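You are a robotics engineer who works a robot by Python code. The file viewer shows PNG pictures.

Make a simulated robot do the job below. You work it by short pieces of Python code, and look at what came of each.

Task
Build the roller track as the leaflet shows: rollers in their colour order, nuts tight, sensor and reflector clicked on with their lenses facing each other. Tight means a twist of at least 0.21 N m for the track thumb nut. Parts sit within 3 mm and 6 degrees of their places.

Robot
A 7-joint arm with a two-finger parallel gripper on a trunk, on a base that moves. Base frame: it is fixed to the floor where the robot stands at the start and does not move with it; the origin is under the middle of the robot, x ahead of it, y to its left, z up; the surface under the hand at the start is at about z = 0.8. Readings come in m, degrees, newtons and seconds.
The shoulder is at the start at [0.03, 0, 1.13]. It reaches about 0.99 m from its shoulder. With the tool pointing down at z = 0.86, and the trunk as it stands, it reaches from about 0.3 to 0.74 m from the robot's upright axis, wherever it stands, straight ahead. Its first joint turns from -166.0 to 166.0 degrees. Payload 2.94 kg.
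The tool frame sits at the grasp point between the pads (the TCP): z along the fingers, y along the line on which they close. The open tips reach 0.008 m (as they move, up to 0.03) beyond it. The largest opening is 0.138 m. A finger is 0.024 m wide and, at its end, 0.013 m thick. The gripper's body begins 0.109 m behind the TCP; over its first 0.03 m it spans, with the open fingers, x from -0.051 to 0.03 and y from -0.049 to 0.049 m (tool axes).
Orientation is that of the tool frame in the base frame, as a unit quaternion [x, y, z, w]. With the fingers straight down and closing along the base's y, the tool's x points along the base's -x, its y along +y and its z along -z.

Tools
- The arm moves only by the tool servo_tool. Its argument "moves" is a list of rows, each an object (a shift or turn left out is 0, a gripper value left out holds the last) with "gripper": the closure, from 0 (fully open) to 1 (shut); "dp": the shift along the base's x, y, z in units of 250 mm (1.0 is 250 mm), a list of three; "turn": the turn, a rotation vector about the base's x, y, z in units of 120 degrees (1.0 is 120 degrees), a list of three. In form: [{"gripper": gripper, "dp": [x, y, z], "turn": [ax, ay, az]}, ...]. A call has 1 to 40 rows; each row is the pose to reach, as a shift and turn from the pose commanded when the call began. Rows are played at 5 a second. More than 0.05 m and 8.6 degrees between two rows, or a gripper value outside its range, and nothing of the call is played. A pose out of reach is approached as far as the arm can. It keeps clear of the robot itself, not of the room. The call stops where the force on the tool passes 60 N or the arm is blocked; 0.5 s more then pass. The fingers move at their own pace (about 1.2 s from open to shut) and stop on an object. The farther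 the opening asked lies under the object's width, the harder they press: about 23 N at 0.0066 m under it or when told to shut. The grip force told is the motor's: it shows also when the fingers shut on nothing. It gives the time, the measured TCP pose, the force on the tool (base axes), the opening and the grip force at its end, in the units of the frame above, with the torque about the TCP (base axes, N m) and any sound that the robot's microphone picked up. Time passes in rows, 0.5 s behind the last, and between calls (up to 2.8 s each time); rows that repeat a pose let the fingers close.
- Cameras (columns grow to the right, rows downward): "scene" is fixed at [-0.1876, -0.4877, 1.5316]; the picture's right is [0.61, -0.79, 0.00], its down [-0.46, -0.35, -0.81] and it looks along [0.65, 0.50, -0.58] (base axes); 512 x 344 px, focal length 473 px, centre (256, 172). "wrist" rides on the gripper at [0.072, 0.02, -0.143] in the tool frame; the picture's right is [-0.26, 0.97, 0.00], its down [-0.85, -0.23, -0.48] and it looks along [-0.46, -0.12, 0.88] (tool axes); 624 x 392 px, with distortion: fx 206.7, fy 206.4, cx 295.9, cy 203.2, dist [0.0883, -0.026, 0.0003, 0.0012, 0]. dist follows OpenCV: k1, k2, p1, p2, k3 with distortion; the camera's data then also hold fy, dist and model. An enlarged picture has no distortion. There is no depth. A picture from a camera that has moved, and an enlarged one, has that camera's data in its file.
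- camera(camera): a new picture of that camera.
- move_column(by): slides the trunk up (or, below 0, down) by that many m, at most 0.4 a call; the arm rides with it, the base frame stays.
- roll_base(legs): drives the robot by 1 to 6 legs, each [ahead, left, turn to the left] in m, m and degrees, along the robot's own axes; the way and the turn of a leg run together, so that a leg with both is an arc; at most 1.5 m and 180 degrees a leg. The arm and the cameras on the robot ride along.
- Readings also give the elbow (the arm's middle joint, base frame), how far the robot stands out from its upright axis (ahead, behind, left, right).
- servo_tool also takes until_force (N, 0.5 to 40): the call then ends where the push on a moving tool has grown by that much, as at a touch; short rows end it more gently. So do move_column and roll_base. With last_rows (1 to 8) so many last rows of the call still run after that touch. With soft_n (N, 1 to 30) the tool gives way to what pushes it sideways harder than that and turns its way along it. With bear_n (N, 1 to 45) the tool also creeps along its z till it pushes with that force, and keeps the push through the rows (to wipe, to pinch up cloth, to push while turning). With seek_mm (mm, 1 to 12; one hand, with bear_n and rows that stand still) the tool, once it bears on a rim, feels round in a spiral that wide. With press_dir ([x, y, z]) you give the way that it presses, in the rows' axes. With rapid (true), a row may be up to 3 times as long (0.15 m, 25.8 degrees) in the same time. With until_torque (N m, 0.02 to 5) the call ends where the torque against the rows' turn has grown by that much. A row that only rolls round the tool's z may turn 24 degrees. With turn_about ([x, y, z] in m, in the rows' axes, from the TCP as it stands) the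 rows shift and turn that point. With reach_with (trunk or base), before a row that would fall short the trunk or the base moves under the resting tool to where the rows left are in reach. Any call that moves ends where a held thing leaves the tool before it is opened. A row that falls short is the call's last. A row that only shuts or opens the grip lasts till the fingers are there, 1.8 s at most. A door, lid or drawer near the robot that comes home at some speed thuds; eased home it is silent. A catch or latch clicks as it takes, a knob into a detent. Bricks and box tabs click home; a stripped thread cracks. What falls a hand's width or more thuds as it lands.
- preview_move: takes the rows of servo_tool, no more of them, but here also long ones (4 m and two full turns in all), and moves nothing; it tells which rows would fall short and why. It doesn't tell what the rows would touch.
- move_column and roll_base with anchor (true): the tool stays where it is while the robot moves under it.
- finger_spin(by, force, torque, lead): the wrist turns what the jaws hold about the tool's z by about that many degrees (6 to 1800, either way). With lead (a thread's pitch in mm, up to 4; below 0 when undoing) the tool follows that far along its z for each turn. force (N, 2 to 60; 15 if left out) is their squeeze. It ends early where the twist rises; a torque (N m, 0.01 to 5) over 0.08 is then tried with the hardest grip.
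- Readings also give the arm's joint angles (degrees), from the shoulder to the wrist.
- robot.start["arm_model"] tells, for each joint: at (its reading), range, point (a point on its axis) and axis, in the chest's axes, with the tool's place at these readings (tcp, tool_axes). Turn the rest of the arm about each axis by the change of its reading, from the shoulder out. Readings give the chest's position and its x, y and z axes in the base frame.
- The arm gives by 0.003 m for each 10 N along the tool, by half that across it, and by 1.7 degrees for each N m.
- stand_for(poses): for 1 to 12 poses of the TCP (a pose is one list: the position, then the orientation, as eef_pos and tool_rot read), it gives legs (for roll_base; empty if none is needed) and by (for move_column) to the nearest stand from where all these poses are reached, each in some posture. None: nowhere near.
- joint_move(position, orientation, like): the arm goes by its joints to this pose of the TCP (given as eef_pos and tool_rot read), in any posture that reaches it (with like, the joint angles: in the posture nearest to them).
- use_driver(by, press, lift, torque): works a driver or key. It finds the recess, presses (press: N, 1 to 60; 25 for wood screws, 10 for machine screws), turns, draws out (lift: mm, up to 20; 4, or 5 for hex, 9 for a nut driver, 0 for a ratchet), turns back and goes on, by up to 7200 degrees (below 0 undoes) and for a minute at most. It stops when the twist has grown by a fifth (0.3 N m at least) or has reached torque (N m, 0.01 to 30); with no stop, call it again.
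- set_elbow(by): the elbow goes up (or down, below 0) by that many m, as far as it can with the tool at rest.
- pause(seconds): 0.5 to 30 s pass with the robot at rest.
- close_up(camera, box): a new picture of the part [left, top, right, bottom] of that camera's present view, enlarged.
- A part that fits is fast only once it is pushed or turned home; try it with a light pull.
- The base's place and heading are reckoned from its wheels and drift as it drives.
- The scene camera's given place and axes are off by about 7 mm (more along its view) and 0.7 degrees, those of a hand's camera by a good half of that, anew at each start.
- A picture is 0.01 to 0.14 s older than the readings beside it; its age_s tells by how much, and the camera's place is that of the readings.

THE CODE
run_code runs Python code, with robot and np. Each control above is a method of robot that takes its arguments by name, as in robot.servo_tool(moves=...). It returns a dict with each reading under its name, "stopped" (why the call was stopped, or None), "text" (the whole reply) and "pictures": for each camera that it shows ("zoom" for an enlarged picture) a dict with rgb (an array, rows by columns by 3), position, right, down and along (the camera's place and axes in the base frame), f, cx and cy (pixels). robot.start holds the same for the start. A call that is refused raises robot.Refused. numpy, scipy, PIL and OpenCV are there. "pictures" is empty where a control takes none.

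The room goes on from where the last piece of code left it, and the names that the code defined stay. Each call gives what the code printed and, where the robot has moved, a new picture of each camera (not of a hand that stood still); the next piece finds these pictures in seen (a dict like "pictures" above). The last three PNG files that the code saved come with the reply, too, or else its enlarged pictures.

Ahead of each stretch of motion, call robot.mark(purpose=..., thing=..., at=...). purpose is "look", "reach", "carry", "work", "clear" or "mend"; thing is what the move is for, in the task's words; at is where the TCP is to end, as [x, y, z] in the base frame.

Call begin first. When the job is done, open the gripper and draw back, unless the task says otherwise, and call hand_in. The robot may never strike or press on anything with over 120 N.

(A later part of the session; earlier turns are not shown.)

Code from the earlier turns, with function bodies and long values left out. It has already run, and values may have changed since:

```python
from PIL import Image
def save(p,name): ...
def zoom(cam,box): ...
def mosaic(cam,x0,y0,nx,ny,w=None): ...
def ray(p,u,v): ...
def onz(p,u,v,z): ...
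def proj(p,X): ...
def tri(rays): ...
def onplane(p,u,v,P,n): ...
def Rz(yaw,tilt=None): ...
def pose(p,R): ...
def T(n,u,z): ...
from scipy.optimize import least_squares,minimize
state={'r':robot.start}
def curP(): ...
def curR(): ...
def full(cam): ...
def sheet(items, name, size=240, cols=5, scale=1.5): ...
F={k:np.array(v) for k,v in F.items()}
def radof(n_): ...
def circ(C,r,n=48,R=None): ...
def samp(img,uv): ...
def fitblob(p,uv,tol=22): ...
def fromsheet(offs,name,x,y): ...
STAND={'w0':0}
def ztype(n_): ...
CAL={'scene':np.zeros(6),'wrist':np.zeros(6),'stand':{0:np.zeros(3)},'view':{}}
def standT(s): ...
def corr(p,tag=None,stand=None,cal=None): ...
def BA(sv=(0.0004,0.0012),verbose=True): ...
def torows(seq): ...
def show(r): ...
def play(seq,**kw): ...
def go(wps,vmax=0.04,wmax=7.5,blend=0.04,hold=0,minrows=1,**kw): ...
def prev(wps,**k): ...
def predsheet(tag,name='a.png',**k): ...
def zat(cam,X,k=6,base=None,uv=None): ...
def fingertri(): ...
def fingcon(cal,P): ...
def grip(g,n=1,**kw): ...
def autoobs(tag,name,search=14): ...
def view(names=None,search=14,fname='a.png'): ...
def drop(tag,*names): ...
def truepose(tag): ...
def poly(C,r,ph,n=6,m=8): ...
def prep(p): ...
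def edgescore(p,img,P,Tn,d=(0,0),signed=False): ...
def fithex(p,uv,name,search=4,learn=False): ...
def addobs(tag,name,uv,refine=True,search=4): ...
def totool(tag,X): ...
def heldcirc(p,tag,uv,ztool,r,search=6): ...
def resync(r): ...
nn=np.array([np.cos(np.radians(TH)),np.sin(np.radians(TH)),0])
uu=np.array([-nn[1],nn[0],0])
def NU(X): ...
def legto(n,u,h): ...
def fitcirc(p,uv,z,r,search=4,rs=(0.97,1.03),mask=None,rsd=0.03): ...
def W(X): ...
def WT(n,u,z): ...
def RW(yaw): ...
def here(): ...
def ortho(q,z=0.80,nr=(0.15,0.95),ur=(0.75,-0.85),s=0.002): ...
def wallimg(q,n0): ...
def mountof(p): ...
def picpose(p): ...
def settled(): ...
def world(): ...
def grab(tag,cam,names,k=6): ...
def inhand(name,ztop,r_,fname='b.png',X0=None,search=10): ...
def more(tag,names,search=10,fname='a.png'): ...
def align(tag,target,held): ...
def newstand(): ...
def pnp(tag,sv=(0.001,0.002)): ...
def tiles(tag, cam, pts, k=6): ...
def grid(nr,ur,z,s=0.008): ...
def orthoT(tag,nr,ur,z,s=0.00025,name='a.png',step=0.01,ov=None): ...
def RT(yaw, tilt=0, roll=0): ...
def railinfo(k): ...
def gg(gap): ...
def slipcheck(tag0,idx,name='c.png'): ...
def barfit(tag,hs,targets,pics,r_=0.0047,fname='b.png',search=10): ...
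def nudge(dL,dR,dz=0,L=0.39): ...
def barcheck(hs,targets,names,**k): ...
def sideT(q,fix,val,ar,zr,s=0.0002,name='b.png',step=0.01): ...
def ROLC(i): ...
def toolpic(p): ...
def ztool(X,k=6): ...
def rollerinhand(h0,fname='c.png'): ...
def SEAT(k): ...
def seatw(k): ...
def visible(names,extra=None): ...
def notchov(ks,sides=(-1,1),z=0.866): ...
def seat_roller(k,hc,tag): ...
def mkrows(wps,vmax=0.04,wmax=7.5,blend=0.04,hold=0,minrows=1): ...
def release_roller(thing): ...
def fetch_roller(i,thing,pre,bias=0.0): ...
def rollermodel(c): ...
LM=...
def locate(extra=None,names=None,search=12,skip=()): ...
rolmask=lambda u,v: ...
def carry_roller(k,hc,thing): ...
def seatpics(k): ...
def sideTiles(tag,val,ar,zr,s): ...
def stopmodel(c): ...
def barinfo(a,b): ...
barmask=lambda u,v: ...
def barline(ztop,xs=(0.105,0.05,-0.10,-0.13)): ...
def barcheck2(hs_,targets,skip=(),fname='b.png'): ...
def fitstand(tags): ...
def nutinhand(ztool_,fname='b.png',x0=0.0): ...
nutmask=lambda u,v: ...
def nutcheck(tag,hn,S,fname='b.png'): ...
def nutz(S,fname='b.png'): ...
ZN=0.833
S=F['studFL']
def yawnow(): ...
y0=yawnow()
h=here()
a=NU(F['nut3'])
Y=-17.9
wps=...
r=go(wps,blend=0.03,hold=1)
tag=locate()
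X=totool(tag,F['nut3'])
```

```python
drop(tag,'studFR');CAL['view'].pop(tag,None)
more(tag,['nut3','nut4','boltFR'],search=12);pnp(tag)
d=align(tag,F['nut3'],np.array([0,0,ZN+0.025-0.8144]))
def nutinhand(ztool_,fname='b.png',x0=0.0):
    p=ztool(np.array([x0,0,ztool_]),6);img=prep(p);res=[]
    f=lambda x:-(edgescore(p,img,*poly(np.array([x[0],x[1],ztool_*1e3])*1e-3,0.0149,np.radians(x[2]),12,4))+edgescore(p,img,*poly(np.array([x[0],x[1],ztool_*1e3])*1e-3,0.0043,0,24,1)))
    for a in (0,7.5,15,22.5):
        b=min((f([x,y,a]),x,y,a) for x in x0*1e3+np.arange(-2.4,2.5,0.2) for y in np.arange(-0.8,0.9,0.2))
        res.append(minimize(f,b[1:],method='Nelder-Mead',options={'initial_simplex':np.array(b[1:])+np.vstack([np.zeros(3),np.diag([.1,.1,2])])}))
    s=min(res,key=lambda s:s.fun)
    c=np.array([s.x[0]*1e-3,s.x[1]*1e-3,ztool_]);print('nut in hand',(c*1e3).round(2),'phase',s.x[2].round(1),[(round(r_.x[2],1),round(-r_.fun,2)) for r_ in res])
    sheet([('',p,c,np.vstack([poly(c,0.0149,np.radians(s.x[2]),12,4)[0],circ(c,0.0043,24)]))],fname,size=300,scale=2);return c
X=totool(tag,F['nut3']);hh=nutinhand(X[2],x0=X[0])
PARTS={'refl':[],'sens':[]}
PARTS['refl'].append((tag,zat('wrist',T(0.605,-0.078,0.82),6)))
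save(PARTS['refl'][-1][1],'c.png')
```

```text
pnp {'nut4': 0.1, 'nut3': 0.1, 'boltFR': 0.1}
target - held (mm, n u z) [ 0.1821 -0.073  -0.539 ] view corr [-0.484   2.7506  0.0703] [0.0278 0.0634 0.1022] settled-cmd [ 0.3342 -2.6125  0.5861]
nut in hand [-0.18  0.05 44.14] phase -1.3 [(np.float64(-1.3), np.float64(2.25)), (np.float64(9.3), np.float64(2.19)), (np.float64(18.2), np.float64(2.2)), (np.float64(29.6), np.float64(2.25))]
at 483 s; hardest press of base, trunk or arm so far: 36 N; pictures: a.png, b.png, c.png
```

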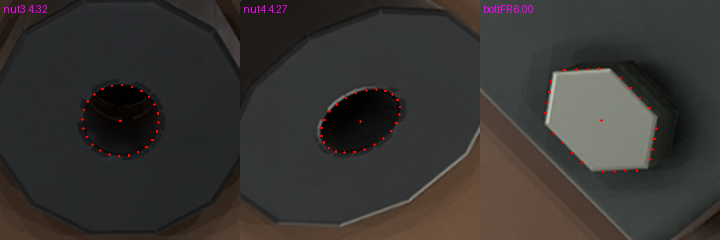

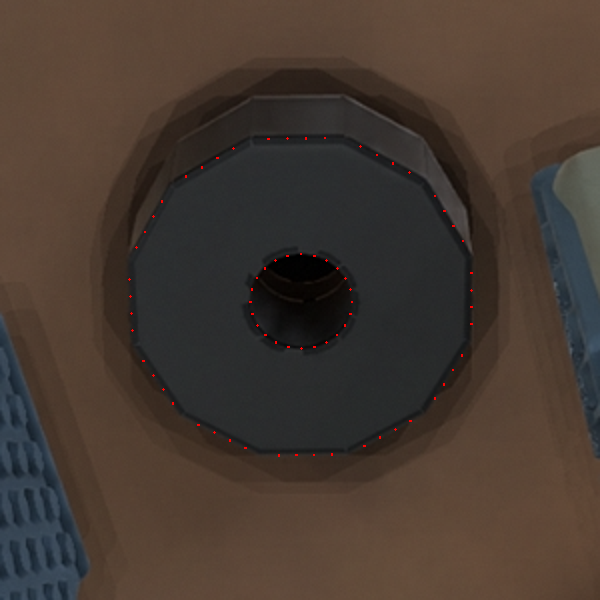

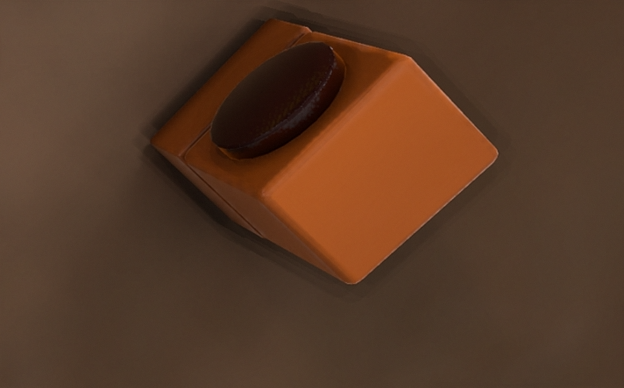

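```python
P=state['cmdP']+d; P[2]=ZN
r=go([(P,RW(-2.9),None,0.02)])
r=grip(1.0)
tag=locate(skip=('nut3','studFR'))
X=totool(tag,F['nut3']);print(X*1e3);hn=nutinhand(X[2])
```

```text
t 484.0 P [ 0.5298 -0.2795  0.8335] err mm [-0.  -1.4  0.5] deg [-0.22  0.14 -0.17] F [-0.3, -0.7, -0.4] M [0.0, 0.04, 0.0] gap 0.042 gf 0.0 J [20.6, 62.6, -4.7, 73.8, 5.8, 43.7, -23.4] stopped None
    joints allow a turn about the tool's z of: [220.0, -180.0] | hardest press of base, trunk or arm so far: 36 N | stops so far: 1
t 484.7 P [ 0.5298 -0.2798  0.8339] err mm [-0.  -1.7  0.9] deg [-0.02 -0.23 -0.17] F [0.1, -0.4, -0.2] M [-0.01, -0.04, -0.01] gap 0.0286 gf 22.7 J [20.8, 62.5, -4.5, 74.0, 5.9, 43.5, -23.7] stopped None
    mean force: [-0.13, 0.02, 0.13] | joints allow a turn about the tool's z of: [220.0, -180.0] | hardest press of base, trunk or arm so far: 36 N | stops so far: 1
w52 ['boltFR 6.00', 'nut4 4.28']
pnp {'boltFR': 0.0, 'nut4': 0.1}
[ 0.0163  0.0533 19.313 ]
nut in hand [ 0.22  0.02 19.31] phase 13.5 [(np.float64(0.2), np.float64(2.13)), (np.float64(9.6), np.float64(2.14)), (np.float64(13.5), np.float64(2.22)), (np.float64(18.3), np.float64(2.18))]
at 485 s; hardest press of base, trunk or arm so far: 36 N; pictures: scene, wrist, a.png, b.png
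```

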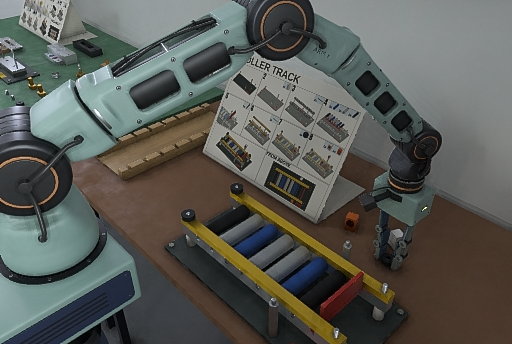

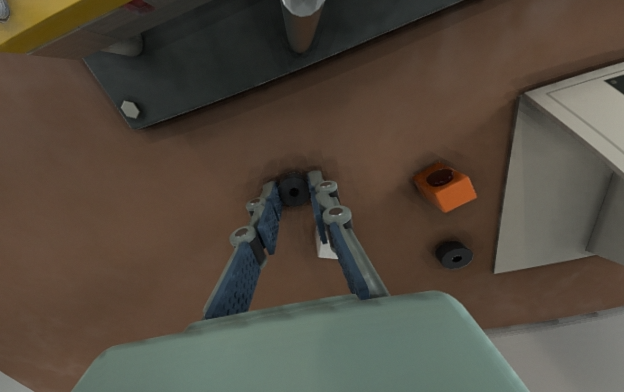

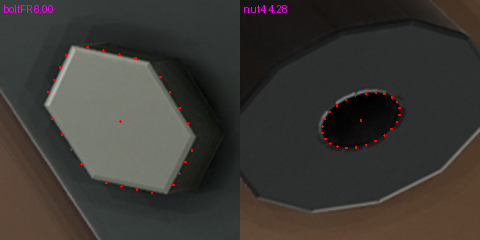

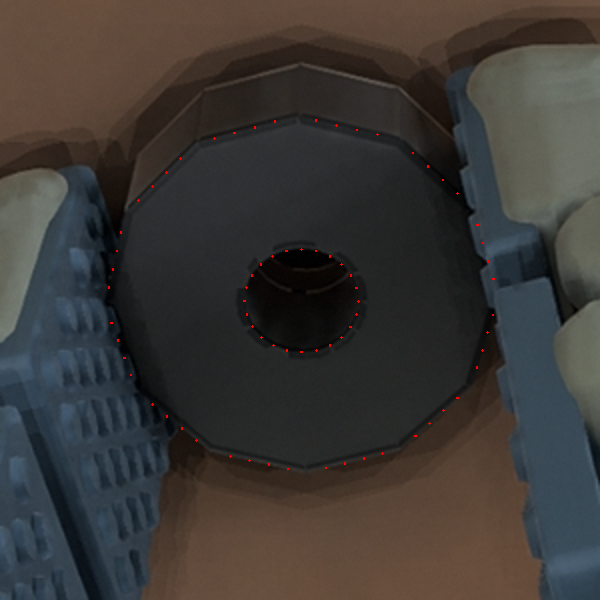

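```python
PARTS['refl'].append((tag,zat('wrist',T(0.605,-0.078,0.82),6)))
PARTS['sens'].append((tag,zat('wrist',T(0.63,-0.18,0.82),6)))
hb=hn+[0,0,0.0152]
LM.remove('nut3')
S=F['studFR'];a=NU(S);h=here()
zh=0.8952+0.005+hb[2]
robot.mark(purpose='carry',thing='track thumb nut',at=list(WT(a[0],a[1],0.919)))
wps=[(WT(h[0]-0.005,h[1]-0.005,0.92),RW(0),None,0.03),(WT(a[0]+0.04,a[1]+0.015,0.968),RW(9),None),(WT(a[0],a[1],0.962),RW(10),None,0.025),(WT(a[0],a[1],zh),RW(10),None,0.015)]
prev(wps,blend=0.03)
r=go(wps,blend=0.03,hold=1)
tag=locate(nutmask,skip=('studFR',))
d=nutcheck(tag,hn,S)
```

```text
12 rows: every row is in reach
t 487.4 P [ 0.3861 -0.3278  0.9339] err mm [-0.1 -1.8 -0.8] deg [ 0.    0.   -0.34] F [0.2, 0.5, -0.3] M [-0.01, 0.02, 0.02] gap 0.0286 gf 22.8 J [35.1, 41.3, -2.0, 97.4, 2.0, 41.3, -47.3] stopped None
    joints allow a turn about the tool's z of: [260.0, -170.0] | hardest press of base, trunk or arm so far: 36 N | stops so far: 1
w53 ['postF 2.99']
pnp {'postF': 0.0}
target - held (mm, n u z) [ 0.112   0.9714 -4.235 ] view corr [0.3357 0.1668 0.3044] [ 0.0124 -0.0225 -0.0012] settled-cmd [-0.4059 -1.1701 -0.9965]
tool tilt (deg, n u) [-0.04  0.01]
scene miss [0.1058 0.1045 0.1371]
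at 487 s; hardest press of base, trunk or arm so far: 36 N; pictures: scene, wrist, a.png, b.png
```

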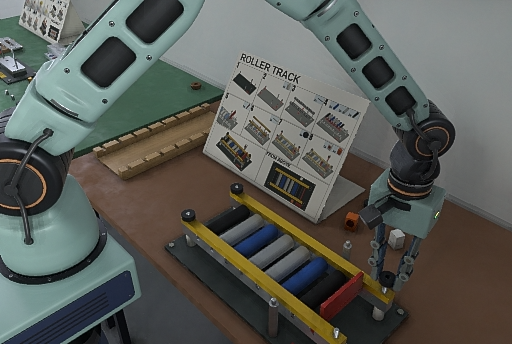

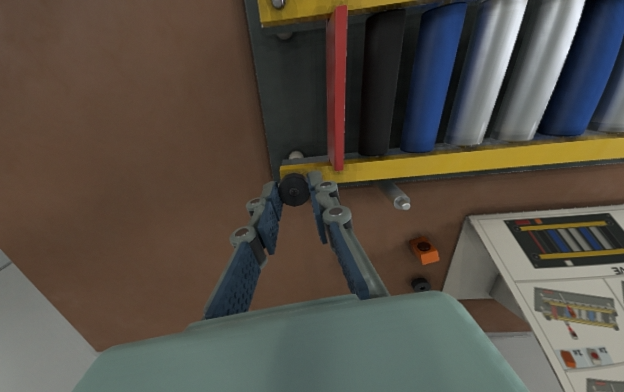

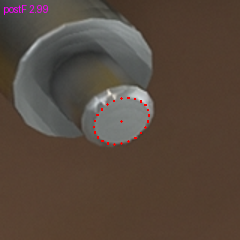

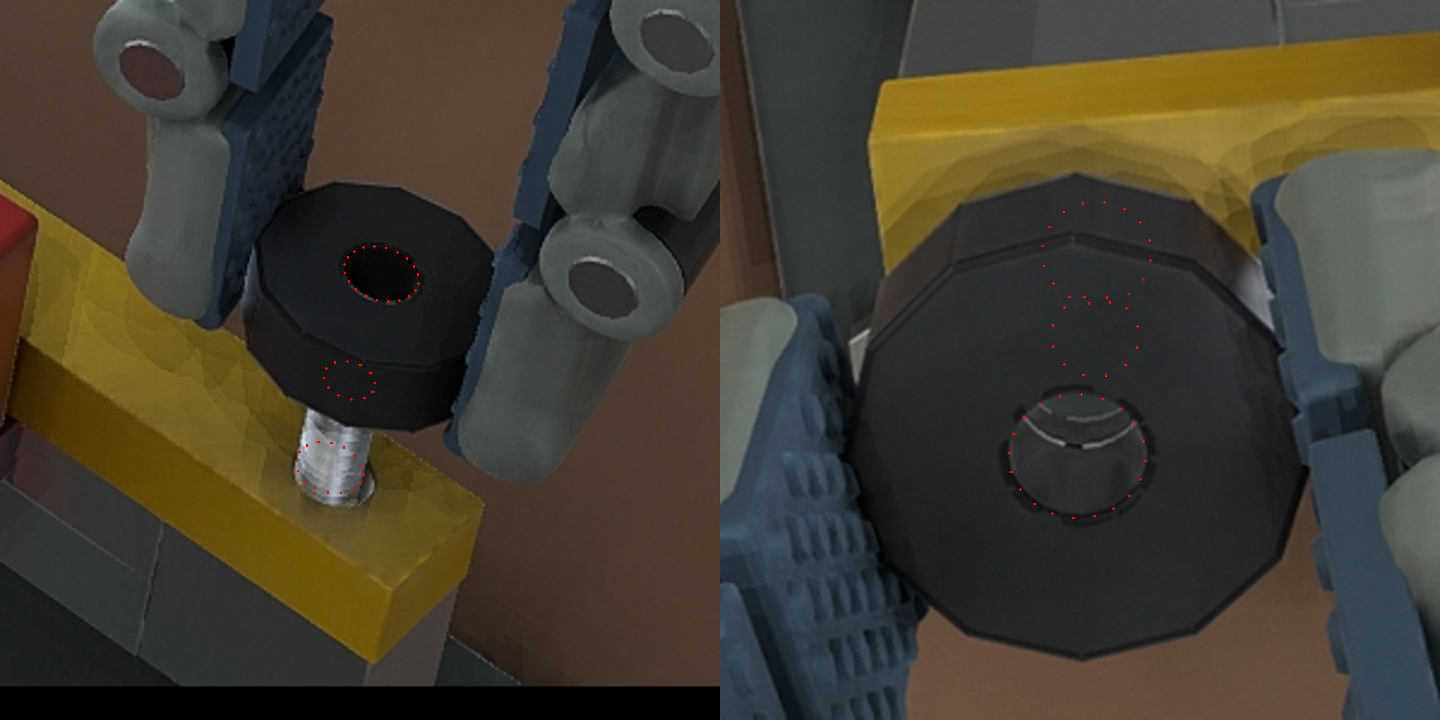

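```python
PARTS['refl'].append((tag,zat('wrist',T(0.605,-0.078,0.82),6)))
P=state['cmdP']+[d[0]*0.65,d[1]*0.65,0]
P1=P+[0,0,-0.002];P2=P+[0,0,d[2]-0.0135]
r=go([(P1,None,None,0.003),(P2,None,None,0.003)],blend=0.003,until_force=4)
print(NU(world()[0]))
tag=locate(nutmask,skip=('studFR',))
d=nutcheck(tag,hn,S)
```

```text
t 489.6 P [ 0.3871 -0.3274  0.9189] err mm [0. 0. 0.] deg [ 0.    0.   -0.34] F [-0.9, 0.3, 0.4] M [-0.02, -0.02, -0.01] gap 0.0285 gf 23.3 J [35.0, 43.0, -1.9, 97.5, 2.0, 39.5, -47.2] stopped stopped in row 8: the force on the tool changed by as much as was asked; the commanded pose now lies on the row's line, as far along as the tool got
    joints allow a turn about the tool's z of: [260.0, -170.0] | hardest press of base, trunk or arm so far: 36 N | stops so far: 1 | stopped in row 8: the force on the tool changed by as much as was asked; the commanded pose now lies on the row's line, as far along as the tool got
[ 0.433  -0.2638  0.9193]
w54 ['postF 2.99']
pnp {'postF': 0.1}
target - held (mm, n u z) [-0.0011  0.2223 10.8591] view corr [-1.2244  1.1609 -0.2836] [0.0306 0.0459 0.0449] settled-cmd [ 0.6125 -0.1383  0.4026]
tool tilt (deg, n u) [-0.06 -0.08]
scene miss [-0.2361  0.3682 -0.0555]
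at 490 s; hardest press of base, trunk or arm so far: 36 N; pictures: scene, wrist, a.png, b.png
```

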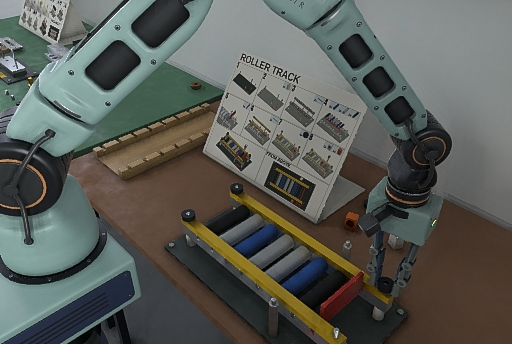

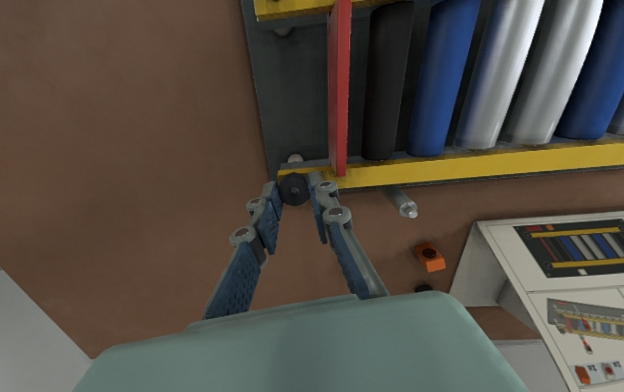

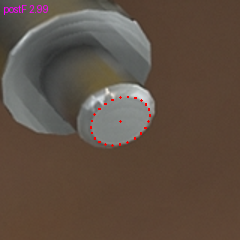

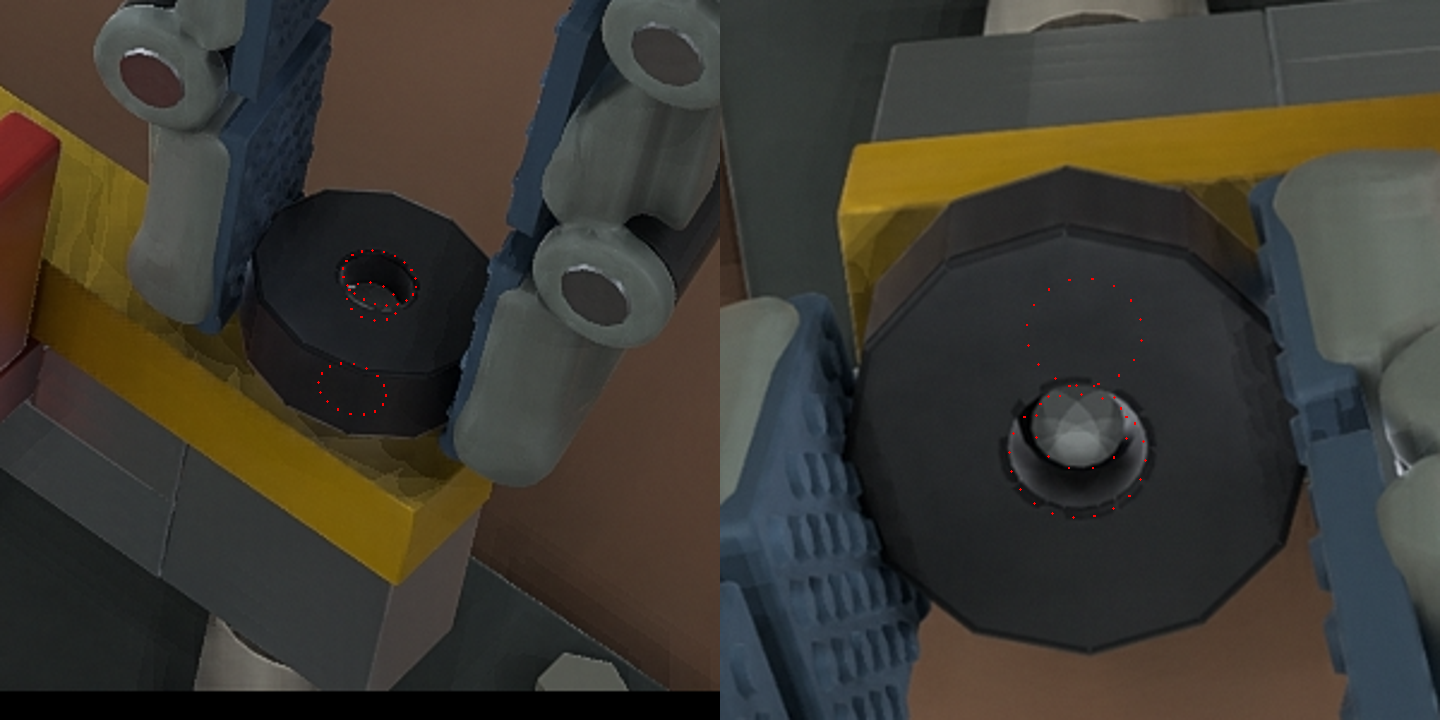

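```python
C=T(0.415,-0.2257,0.9025)
q=corr(zat('scene',T(0.425,-0.24,0.905),6));qw=corr(zat('wrist',T(0.42,-0.235,0.90),6),tag)
from PIL import ImageDraw
def drawov(q,pts,scale=2):
    im=Image.fromarray(q['rgb']).resize((q['rgb'].shape[1]*scale,q['rgb'].shape[0]*scale),Image.BICUBIC);d_=ImageDraw.Draw(im)
    for a_,b_ in proj(q,pts)*scale: d_.ellipse((a_-1.2,b_-1.2,a_+1.2,b_+1.2),fill=(0,255,255))
    return im
ov=circ(S*[1,1,0]+[0,0,0.9025],0.038,120)
drawov(q,ov).save('a.png');drawov(qw,ov).save('b.png')
```

```text
at 490 s; hardest press of base, trunk or arm so far: 36 N; pictures: a.png, b.png
```

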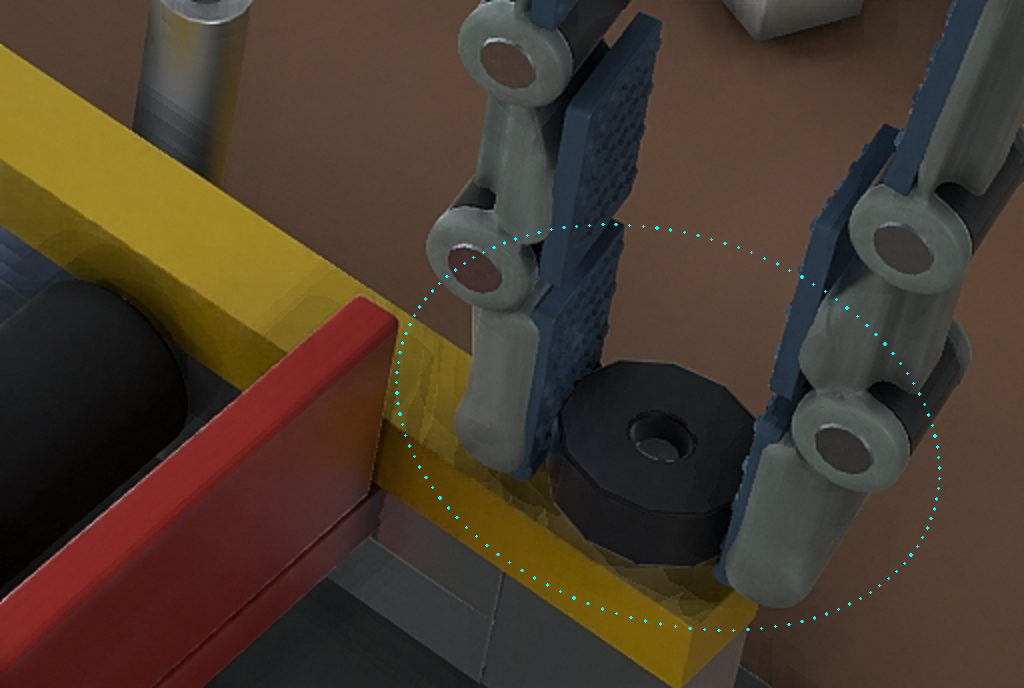

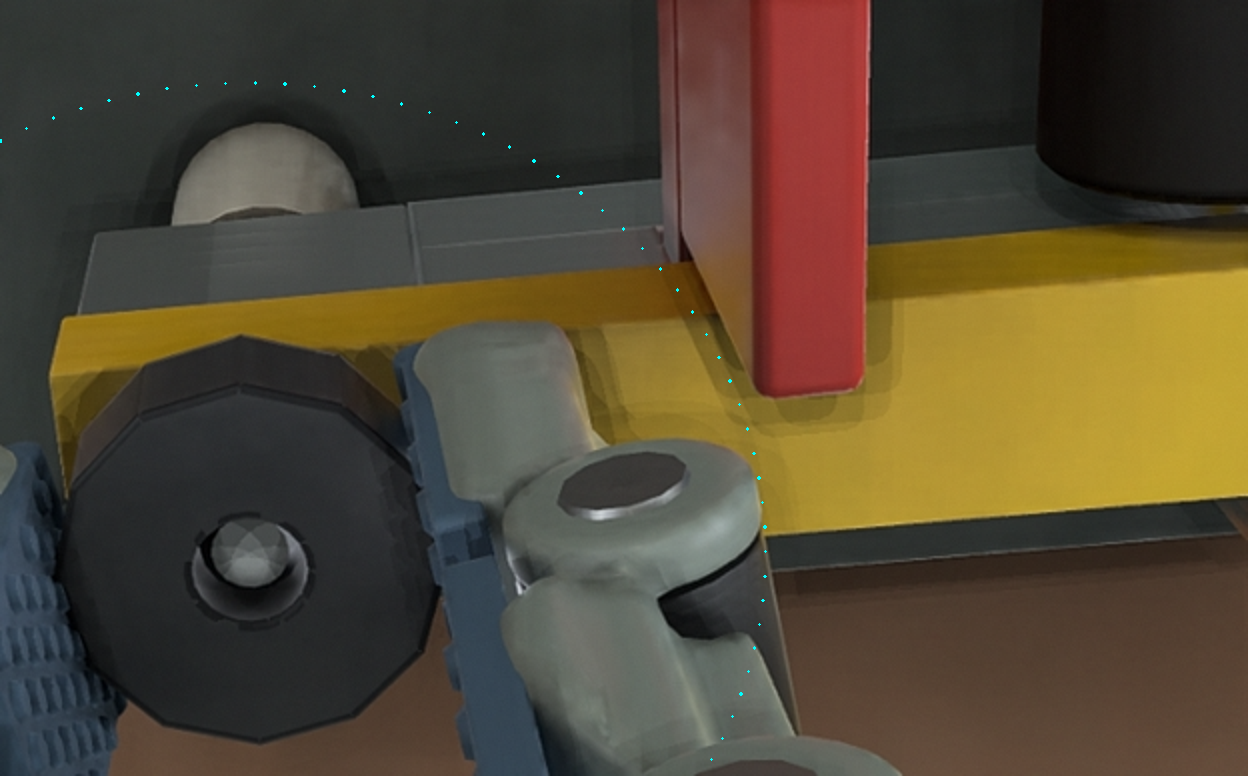

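```python
robot.mark(purpose='work',thing='track thumb nut',at=list(curP()-[0,0,0.0055]))
r=robot.finger_spin(by=1800,force=15,torque=0.30,lead=1.25);resync(r);state['g']=gg(r['finger_gap'])
print(r['stopped']); nutz(S)
```

```text
t 555.1 P [ 0.3869 -0.3268  0.9135] err mm [0. 0. 0.] deg [0. 0. 0.] F [0.0, -0.1, -0.1] M [0.01, -0.03, 0.04] gap 0.0433 gf 0.1 J [1.8, 55.2, -49.0, 98.7, 52.1, 50.7, 157.9] stopped None
    mean force: [0.14, 0.09, -0.14] | hardest press of base, trunk or arm so far: 36 N | stops so far: 1 | fingers rolled: 1320.0 | strokes: 8
   base [-0.0116, 0.0448, -8.3] chest [-0.0109, 0.0452, 1.1988] trunk [-0.419, 0.034]
None
nut top z 0.8938 phase 24
at 555 s; hardest press of base, trunk or arm so far: 36 N; pictures: scene, wrist, b.png
```

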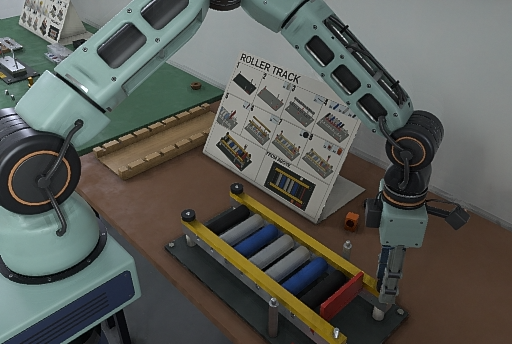

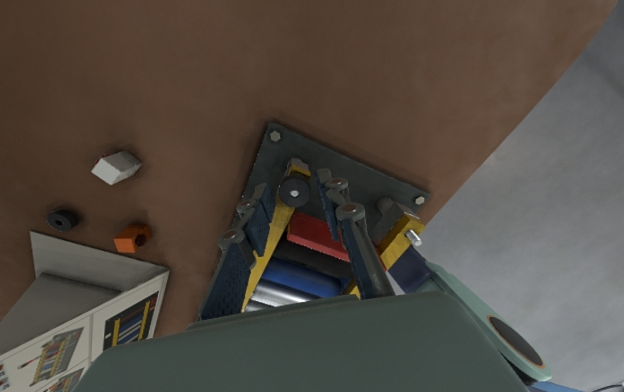

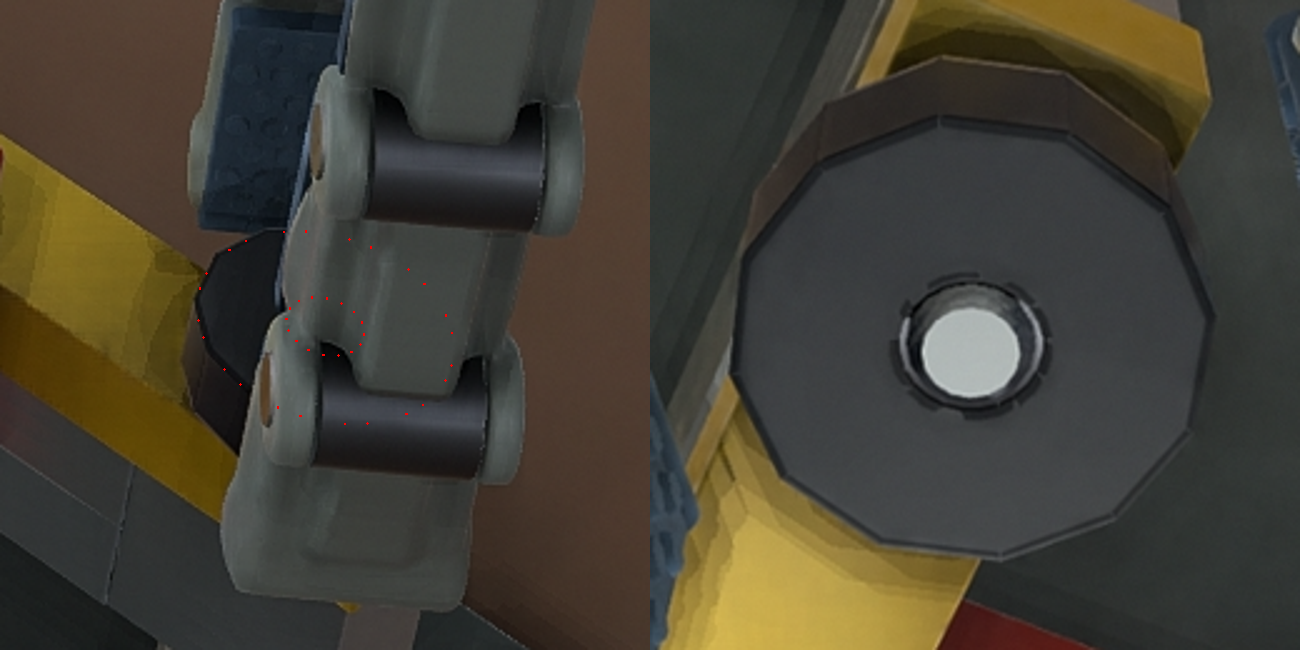

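```python
tag=locate(nutmask,skip=('studFR',),fname='c.png') if False else locate(nutmask,skip=('studFR',))
PARTS['refl'].append((tag,zat('wrist',T(0.605,-0.078,0.82),6)))
PARTS['sens'].append((tag,zat('wrist',T(0.63,-0.18,0.82),6)))
PARTS['refl'].append((None,zat('scene',T(0.605,-0.078,0.82),6)))
r=robot.finger_spin(by=720,force=15,torque=0.30,lead=1.25);resync(r);state['g']=gg(r['finger_gap'])
print(r['stopped']); nutz(S)
```

```text
w55 ['studNR 2.96', 'boltFR 6.00', 'boltNR 6.00', 'nut4 4.28']
pnp {'studNR': 0.2, 'boltFR': 0.4, 'boltNR': 0.2, 'nut4': 0.2}
t 576.9 P [ 0.3869 -0.3275  0.9134] err mm [0. 0. 0.] deg [0. 0. 0.] F [0.2, 0.0, 0.0] M [-0.02, -0.01, -0.03] gap 0.0421 gf 0.0 J [11.0, 49.1, -34.8, 98.1, 37.0, 44.4, 95.6] stopped the twist at the wrist rose to the torque asked for
    mean force: [-0.06, 0.18, -0.03] | hardest press of base, trunk or arm so far: 36 N | stops so far: 1 | fingers rolled: 148.0 | strokes: 3 | stopped: the twist at the wrist rose to the torque asked for
   base [-0.0116, 0.0448, -8.3] chest [-0.0109, 0.0452, 1.1988] trunk [-0.419, 0.034]
the twist at the wrist rose to the torque asked for
nut top z 0.8936 phase 21
at 577 s; hardest press of base, trunk or arm so far: 36 N; pictures: scene, wrist, a.png, b.png
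```

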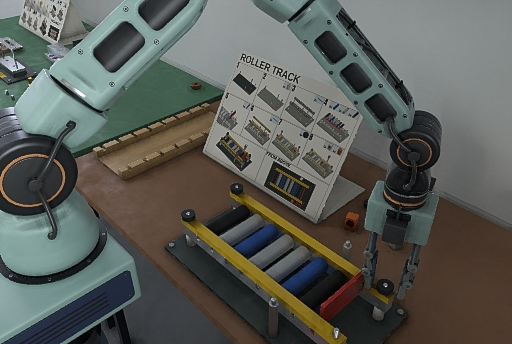

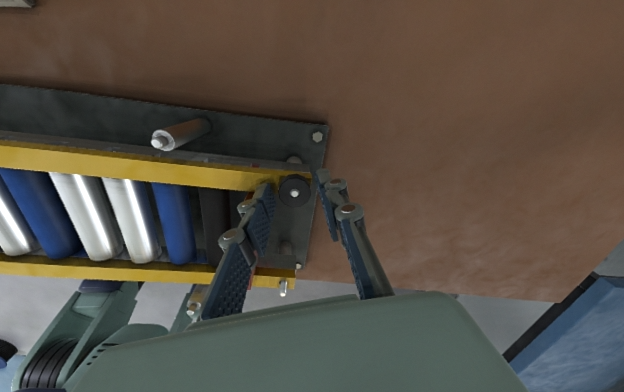

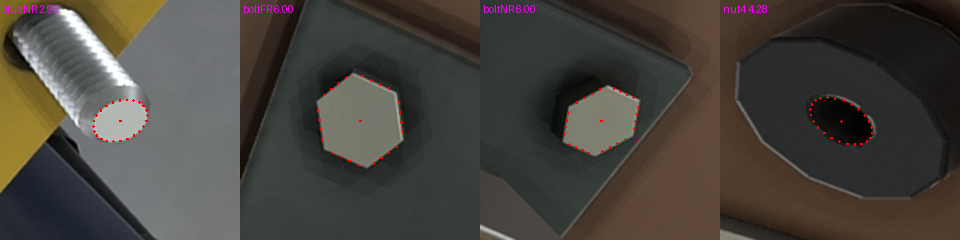

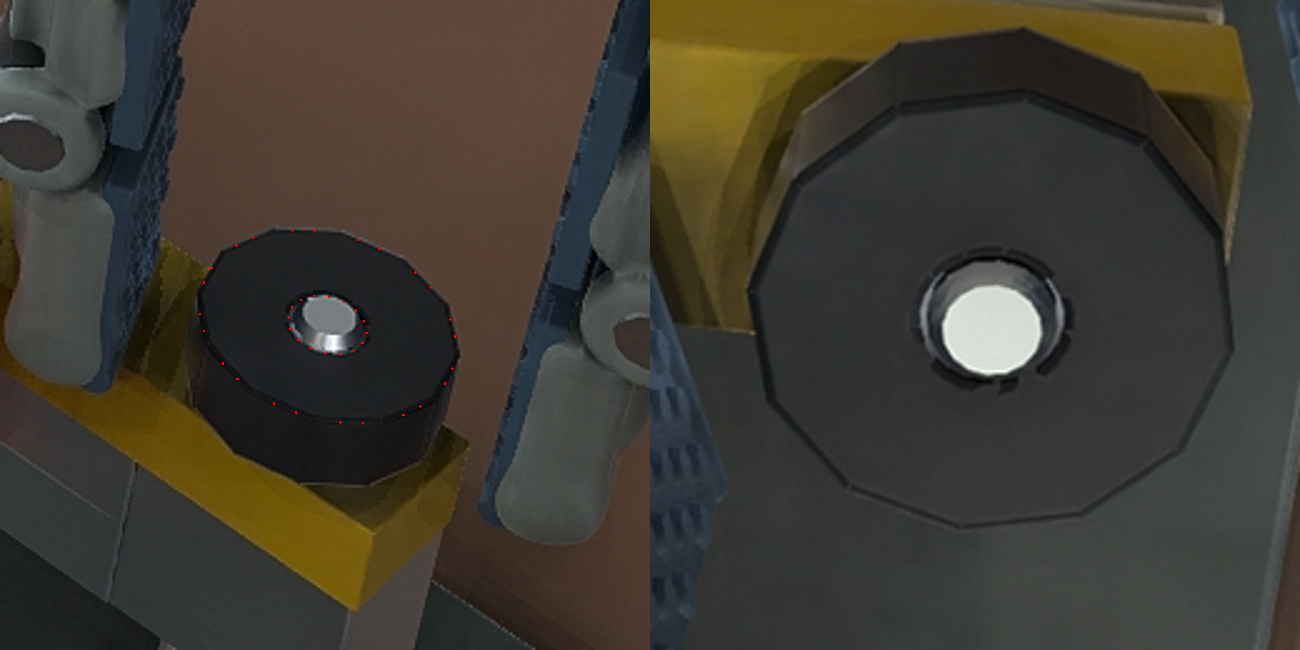

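```python
y0=yawnow();h=here();print(y0,h)
a=NU(F['nut4']);Y=-5.9
OFF=np.array([np.sin(np.radians(Y)),-np.cos(np.radians(Y))])*0.025   # along the closing line
b=a[:2]+OFF;print(b)
robot.mark(purpose='reach',thing='track thumb nut',at=list(WT(b[0],b[1],ZN)))
wps=[(WT(h[0],h[1],0.968),RW(y0),gg(0.042),0.02),(WT(0.62,-0.19,0.965),RW(Y-12),gg(0.07)),(WT(b[0],b[1]-0.03,0.905),RW(Y),gg(0.09),0.03),(WT(b[0],b[1]-0.002,ZN+0.025),RW(Y),gg(0.09),0.02)]
pr=prev(wps,blend=0.02)
```

```text
-158.73953481936593 [ 0.4322 -0.2639  0.9134]
[ 0.6871 -0.0824]
31 rows: every row is in reach
at 577 s; hardest press of base, trunk or arm so far: 36 N; pictures: scene, wrist
```

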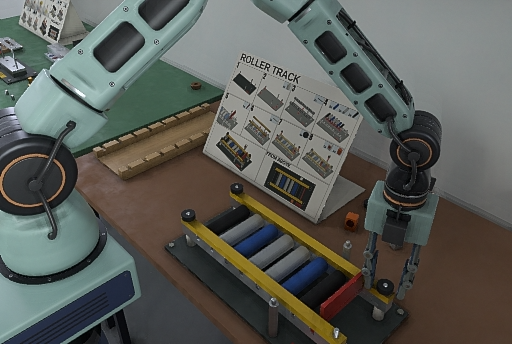

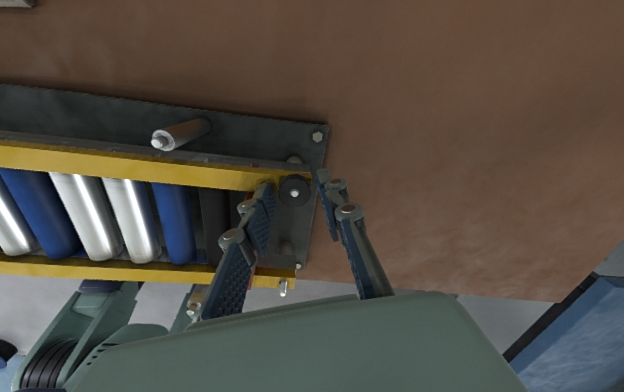

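```python
r=go(wps,blend=0.02,hold=1)
tag=locate()
d=align(tag,T(b[0],b[1],0.8144),np.array([0,0,ZN+0.025-0.8144]))
print(totool(tag,F['nut4'])*1e3)
for k,X in (('refl',T(0.605,-0.078,0.82)),('sens',T(0.63,-0.18,0.82))):
    p=zat('wrist',X,5)
    if p is not None: PARTS[k].append((tag,p))
save(zat('scene',T(0.68,-0.06,0.97),2.5),'b.png')
```

```text
t 583.5 P [ 0.6661 -0.1893  0.8568] err mm [-0.3  0.1 -1.2] deg [-0.01 -0.11 -0.06] F [-1.3, 0.0, -0.8] M [0.01, -0.01, 0.02] gap 0.0894 gf 0.1 J [10.0, 75.3, -2.9, 41.5, 3.2, 63.0, -5.8] stopped None
    joints allow a turn about the tool's z of: [190.0, -180.0] | hardest press of base, trunk or arm so far: 36 N | stops so far: 1
w56 ['yh2 4.66', 'nut3 4.29', 'nut4 4.29']
pnp {'yh2': 0.9, 'nut3': 2.8, 'nut4': 0.6}
drop nut3
pnp {'yh2': 0.1, 'nut4': 0.2}
target - held (mm, n u z) [0.6265 1.2264 2.271 ] view corr [ 0.1808  0.5001 -0.5537] [0.0201 0.0042 0.1316] settled-cmd [-0.8483  0.2171 -1.6994]
[-0.4858 26.283  41.28  ]
at 583 s; hardest press of base, trunk or arm so far: 36 N; pictures: scene, wrist, a.png, b.png
```

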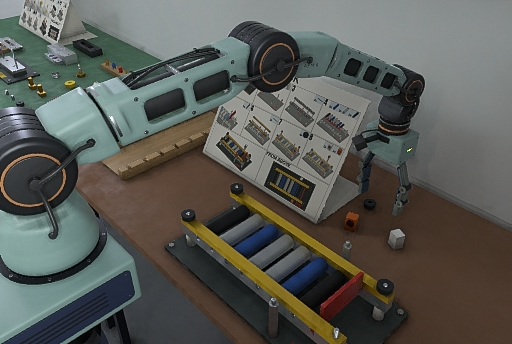

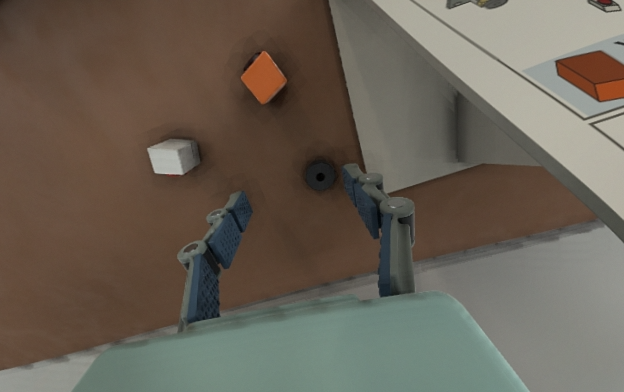

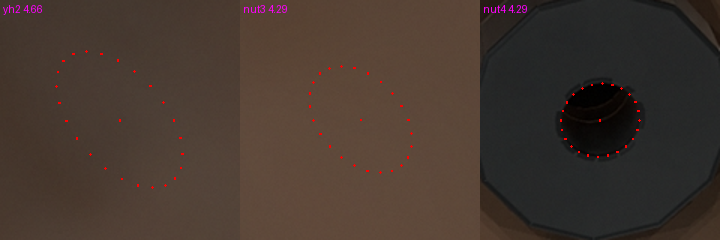

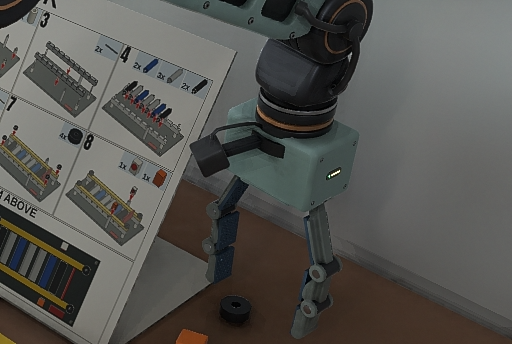

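```python
drop(tag,'yh2','nut3');CAL['view'].pop(tag,None);pnp(tag)
d=align(tag,T(b[0],b[1],0.8144),np.array([0,0,ZN+0.025-0.8144]))
print(totool(tag,F['nut4'])*1e3)
P=state['cmdP']+[d[0],d[1],0]; P[2]=ZN
r=go([(P,None,gg(0.086),0.02)])
r=play([(P,state['cmdR'],gg(x)) for x in (0.076,0.064,0.052,0.040,0.03)]+[(P,state['cmdR'],1.0)])
zt=world()[0][2]-0.8144;print(zt)
hn=nutinhand(0.0188)
```

```text
pnp {'nut4': 0.1}
target - held (mm, n u z) [0.8952 1.1868 1.7787] view corr [-0.0078  0.6911 -0.0593] [0.0281 0.0014 0.0109] settled-cmd [-0.8483  0.2171 -1.6994]
[-0.7007 26.2736 41.7767]
t 584.4 P [ 0.6658 -0.1865  0.8333] err mm [-1.6  1.9  0.3] deg [-0.01 -0.11 -0.06] F [0.6, -0.1, -0.1] M [0.0, -0.01, -0.03] gap 0.0864 gf 0.1 J [9.9, 78.3, -2.9, 39.8, 3.2, 61.8, -5.5] stopped None
    joints allow a turn about the tool's z of: [190.0, -180.0] | hardest press of base, trunk or arm so far: 36 N | stops so far: 1
t 587.0 P [ 0.6659 -0.1866  0.8333] err mm [-1.5  1.8  0.3] deg [-0.01 -0.11 -0.06] F [0.5, 0.7, 0.2] M [0.0, 0.01, 0.02] gap 0.0276 gf 22.7 J [9.9, 78.3, -2.9, 39.8, 3.2, 61.8, -5.6] stopped None
    mean force: [0.02, -0.01, -0.06] | joints allow a turn about the tool's z of: [190.0, -180.0] | hardest press of base, trunk or arm so far: 36 N | stops so far: 1
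0.01826122979372835
nut in hand [-2.98  0.1  18.8 ] phase 12.1 [(np.float64(0.6), np.float64(1.77)), (np.float64(6.4), np.float64(1.75)), (np.float64(12.1), np.float64(2.03)), (np.float64(26.6), np.float64(1.75))]
at 587 s; hardest press of base, trunk or arm so far: 36 N; pictures: scene, wrist, b.png
```

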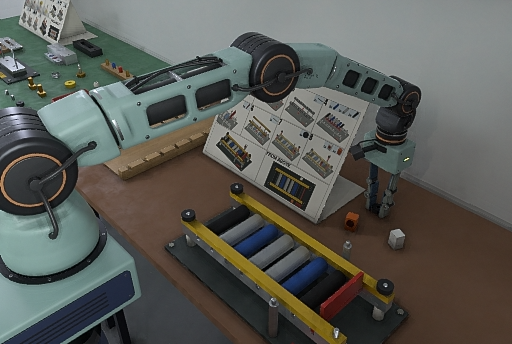

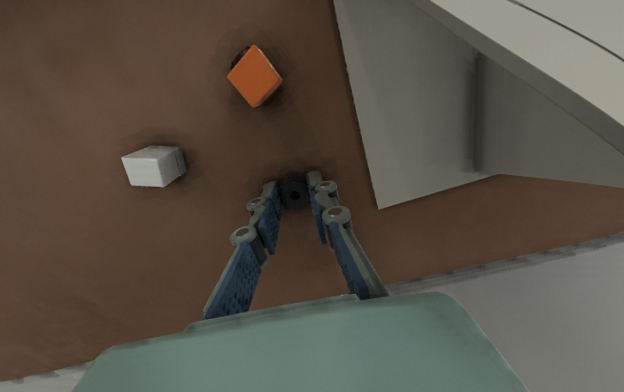

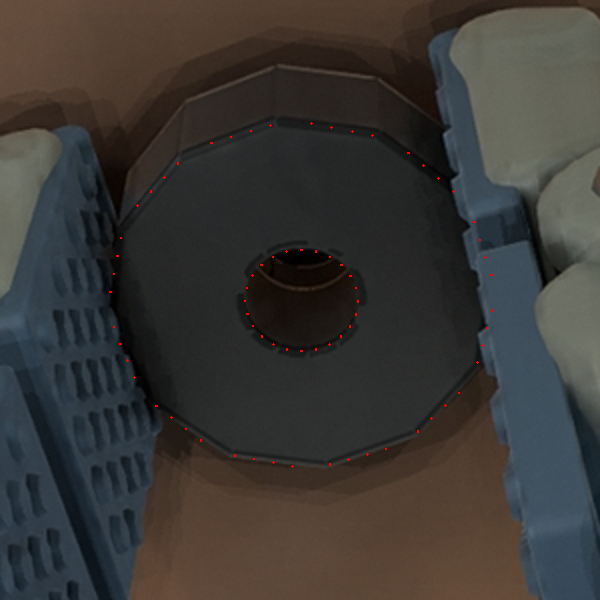

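```python
state['nv']+=1;tg='w%d'%state['nv'];STAND[tg]=3;grab(tg,'wrist',[])
for k,X in (('refl',T(0.605,-0.078,0.82)),('sens',T(0.63,-0.18,0.82))):
    PARTS[k].append((tg,zat('wrist',X,5)));PARTS[k].append((None,zat('scene',X,6)))
hb=hn+[0,0,0.0152]
LM.remove('nut4')
S=F['studNR'];h=here();Y2=10
Rs_=standT(3)[0]
a=NU(S-(Rs_*RW(Y2)).apply(hb)*[1,1,0]);print(a,NU(S))
zh=0.8952+0.005+hb[2]
robot.mark(purpose='carry',thing='track thumb nut',at=list(WT(a[0],a[1],0.919)))
wps=[(WT(h[0]-0.005,h[1]-0.025,0.90),RW(Y),None,0.025),(WT(0.58,-0.16,0.975),RW(0),None),(WT(a[0]+0.04,a[1]+0.015,0.975),RW(Y2),None),(WT(a[0],a[1],0.962),RW(Y2),None,0.025),(WT(a[0],a[1],zh),RW(Y2),None,0.015)]
prev(wps,blend=0.03)
r=go(wps,blend=0.03,hold=1)
tag=locate(nutmask,skip=('studNR',))
d=nutcheck(tag,hn,S)
```

```text
[ 0.2944 -0.2635  0.8953] [ 0.2973 -0.2629  0.8953]
19 rows: every row is in reach
t 591.3 P [ 0.2484 -0.3039  0.9345] err mm [-2.4  1.9  0.3] deg [0.   0.   0.12] F [-0.2, 0.3, -0.2] M [0.02, 0.02, 0.0] gap 0.0276 gf 22.7 J [47.2, 30.1, -0.6, 120.2, 0.6, 29.7, -58.0] stopped None
    joints allow a turn about the tool's z of: [280.0, -170.0] | hardest press of base, trunk or arm so far: 36 N | stops so far: 1
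w58 ['studFR 2.96', 'boltFL 6.00', 'boltFR 6.00', 'boltNR 6.00', 'postN 3.11']
pnp {'studFR': 0.1, 'boltFL': 0.6, 'boltFR': 1.1, 'boltNR': 1.0, 'postN': 0.6}
target - held (mm, n u z) [ 2.0338 -1.5717 -4.9225] view corr [-0.6721 -0.1604 -0.9886] [0.2221 0.0516 0.2192] settled-cmd [-1.0187  1.0603  1.144 ]
tool tilt (deg, n u) [-0.05  0.18]
scene miss [-0.1103  0.6304  0.19  ]
at 591 s; hardest press of base, trunk or arm so far: 36 N; pictures: scene, wrist, a.png, b.png
```

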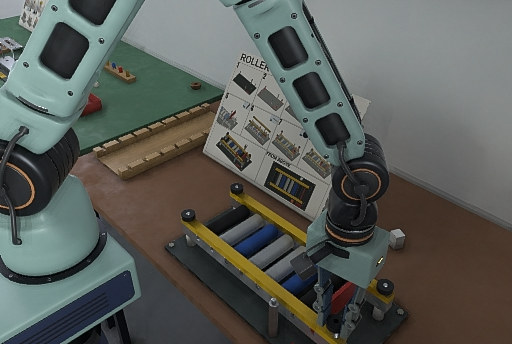

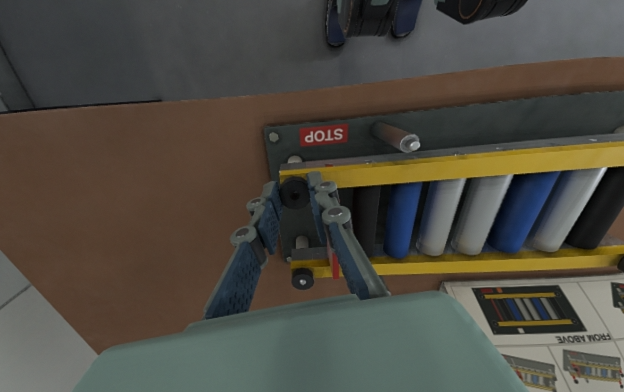

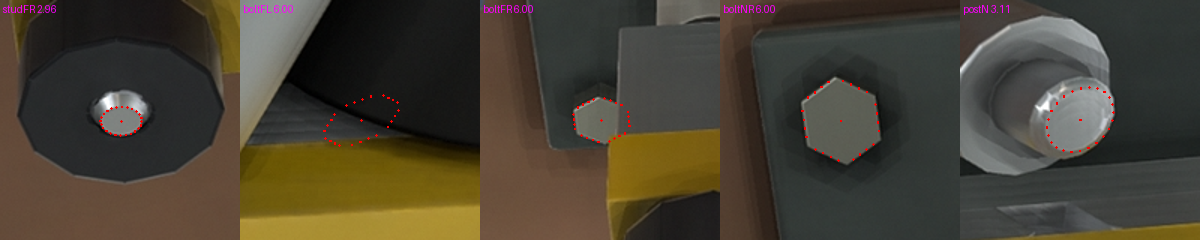

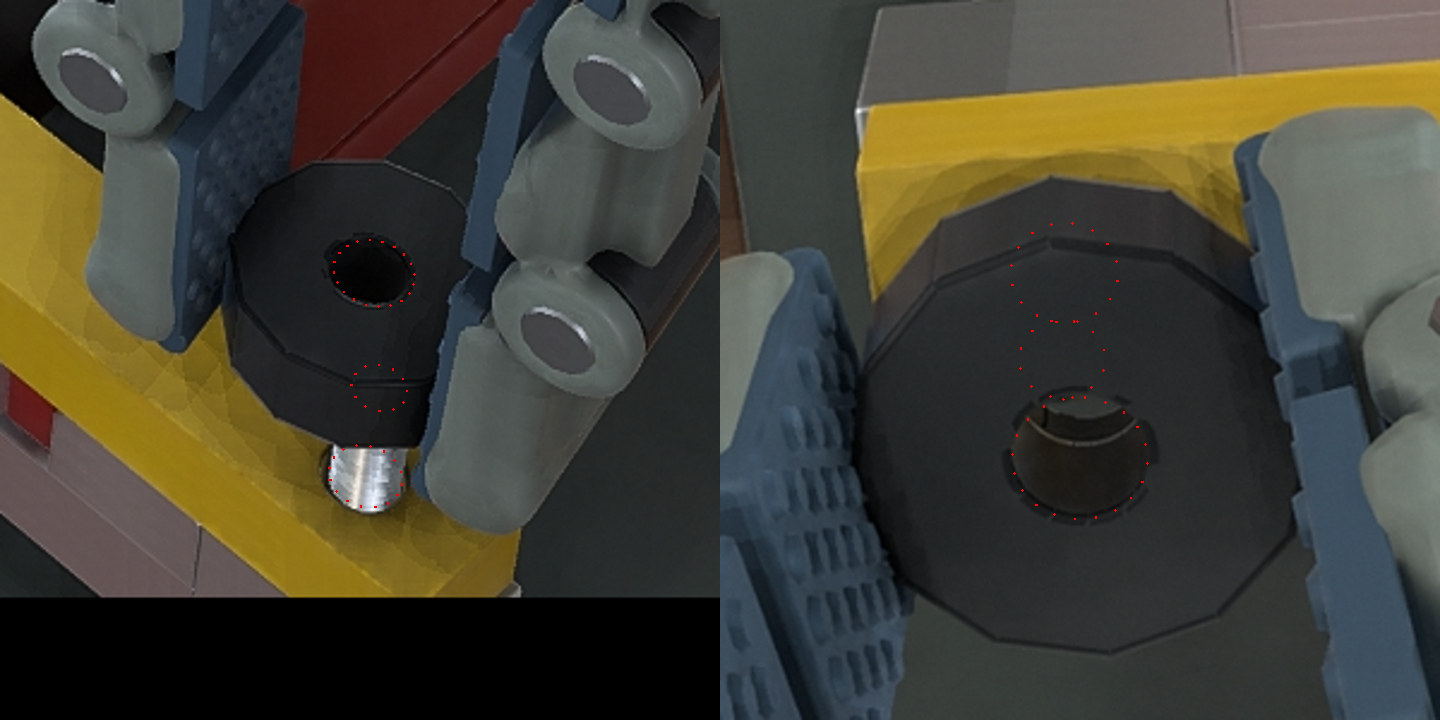

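```python
drop(tag,'boltFL','boltFR');CAL['view'].pop(tag,None);pnp(tag)
d=nutcheck(tag,hn,S)
drop(tag,'postN');CAL['view'].pop(tag,None);pnp(tag)
d2=nutcheck(tag,hn,S)
```

```text
pnp {'studFR': 0.5, 'boltNR': 0.6, 'postN': 0.4}
target - held (mm, n u z) [ 2.0318 -1.8803 -4.6205] view corr [-0.7053  0.8791 -1.399 ] [0.0402 0.0119 0.088 ] settled-cmd [-1.0187  1.0603  1.144 ]
tool tilt (deg, n u) [0.01 0.01]
scene miss [0.0592 0.5183 0.2563]
pnp {'studFR': 0.2, 'boltNR': 0.0}
target - held (mm, n u z) [ 2.0917 -2.0127 -4.9602] view corr [-0.5529  1.0647 -0.9825] [0.0386 0.0706 0.0573] settled-cmd [-1.0187  1.0603  1.144 ]
tool tilt (deg, n u) [-0.04 -0.  ]
scene miss [-0.047   0.2835  0.0873]
at 591 s; hardest press of base, trunk or arm so far: 36 N; pictures: b.png
```

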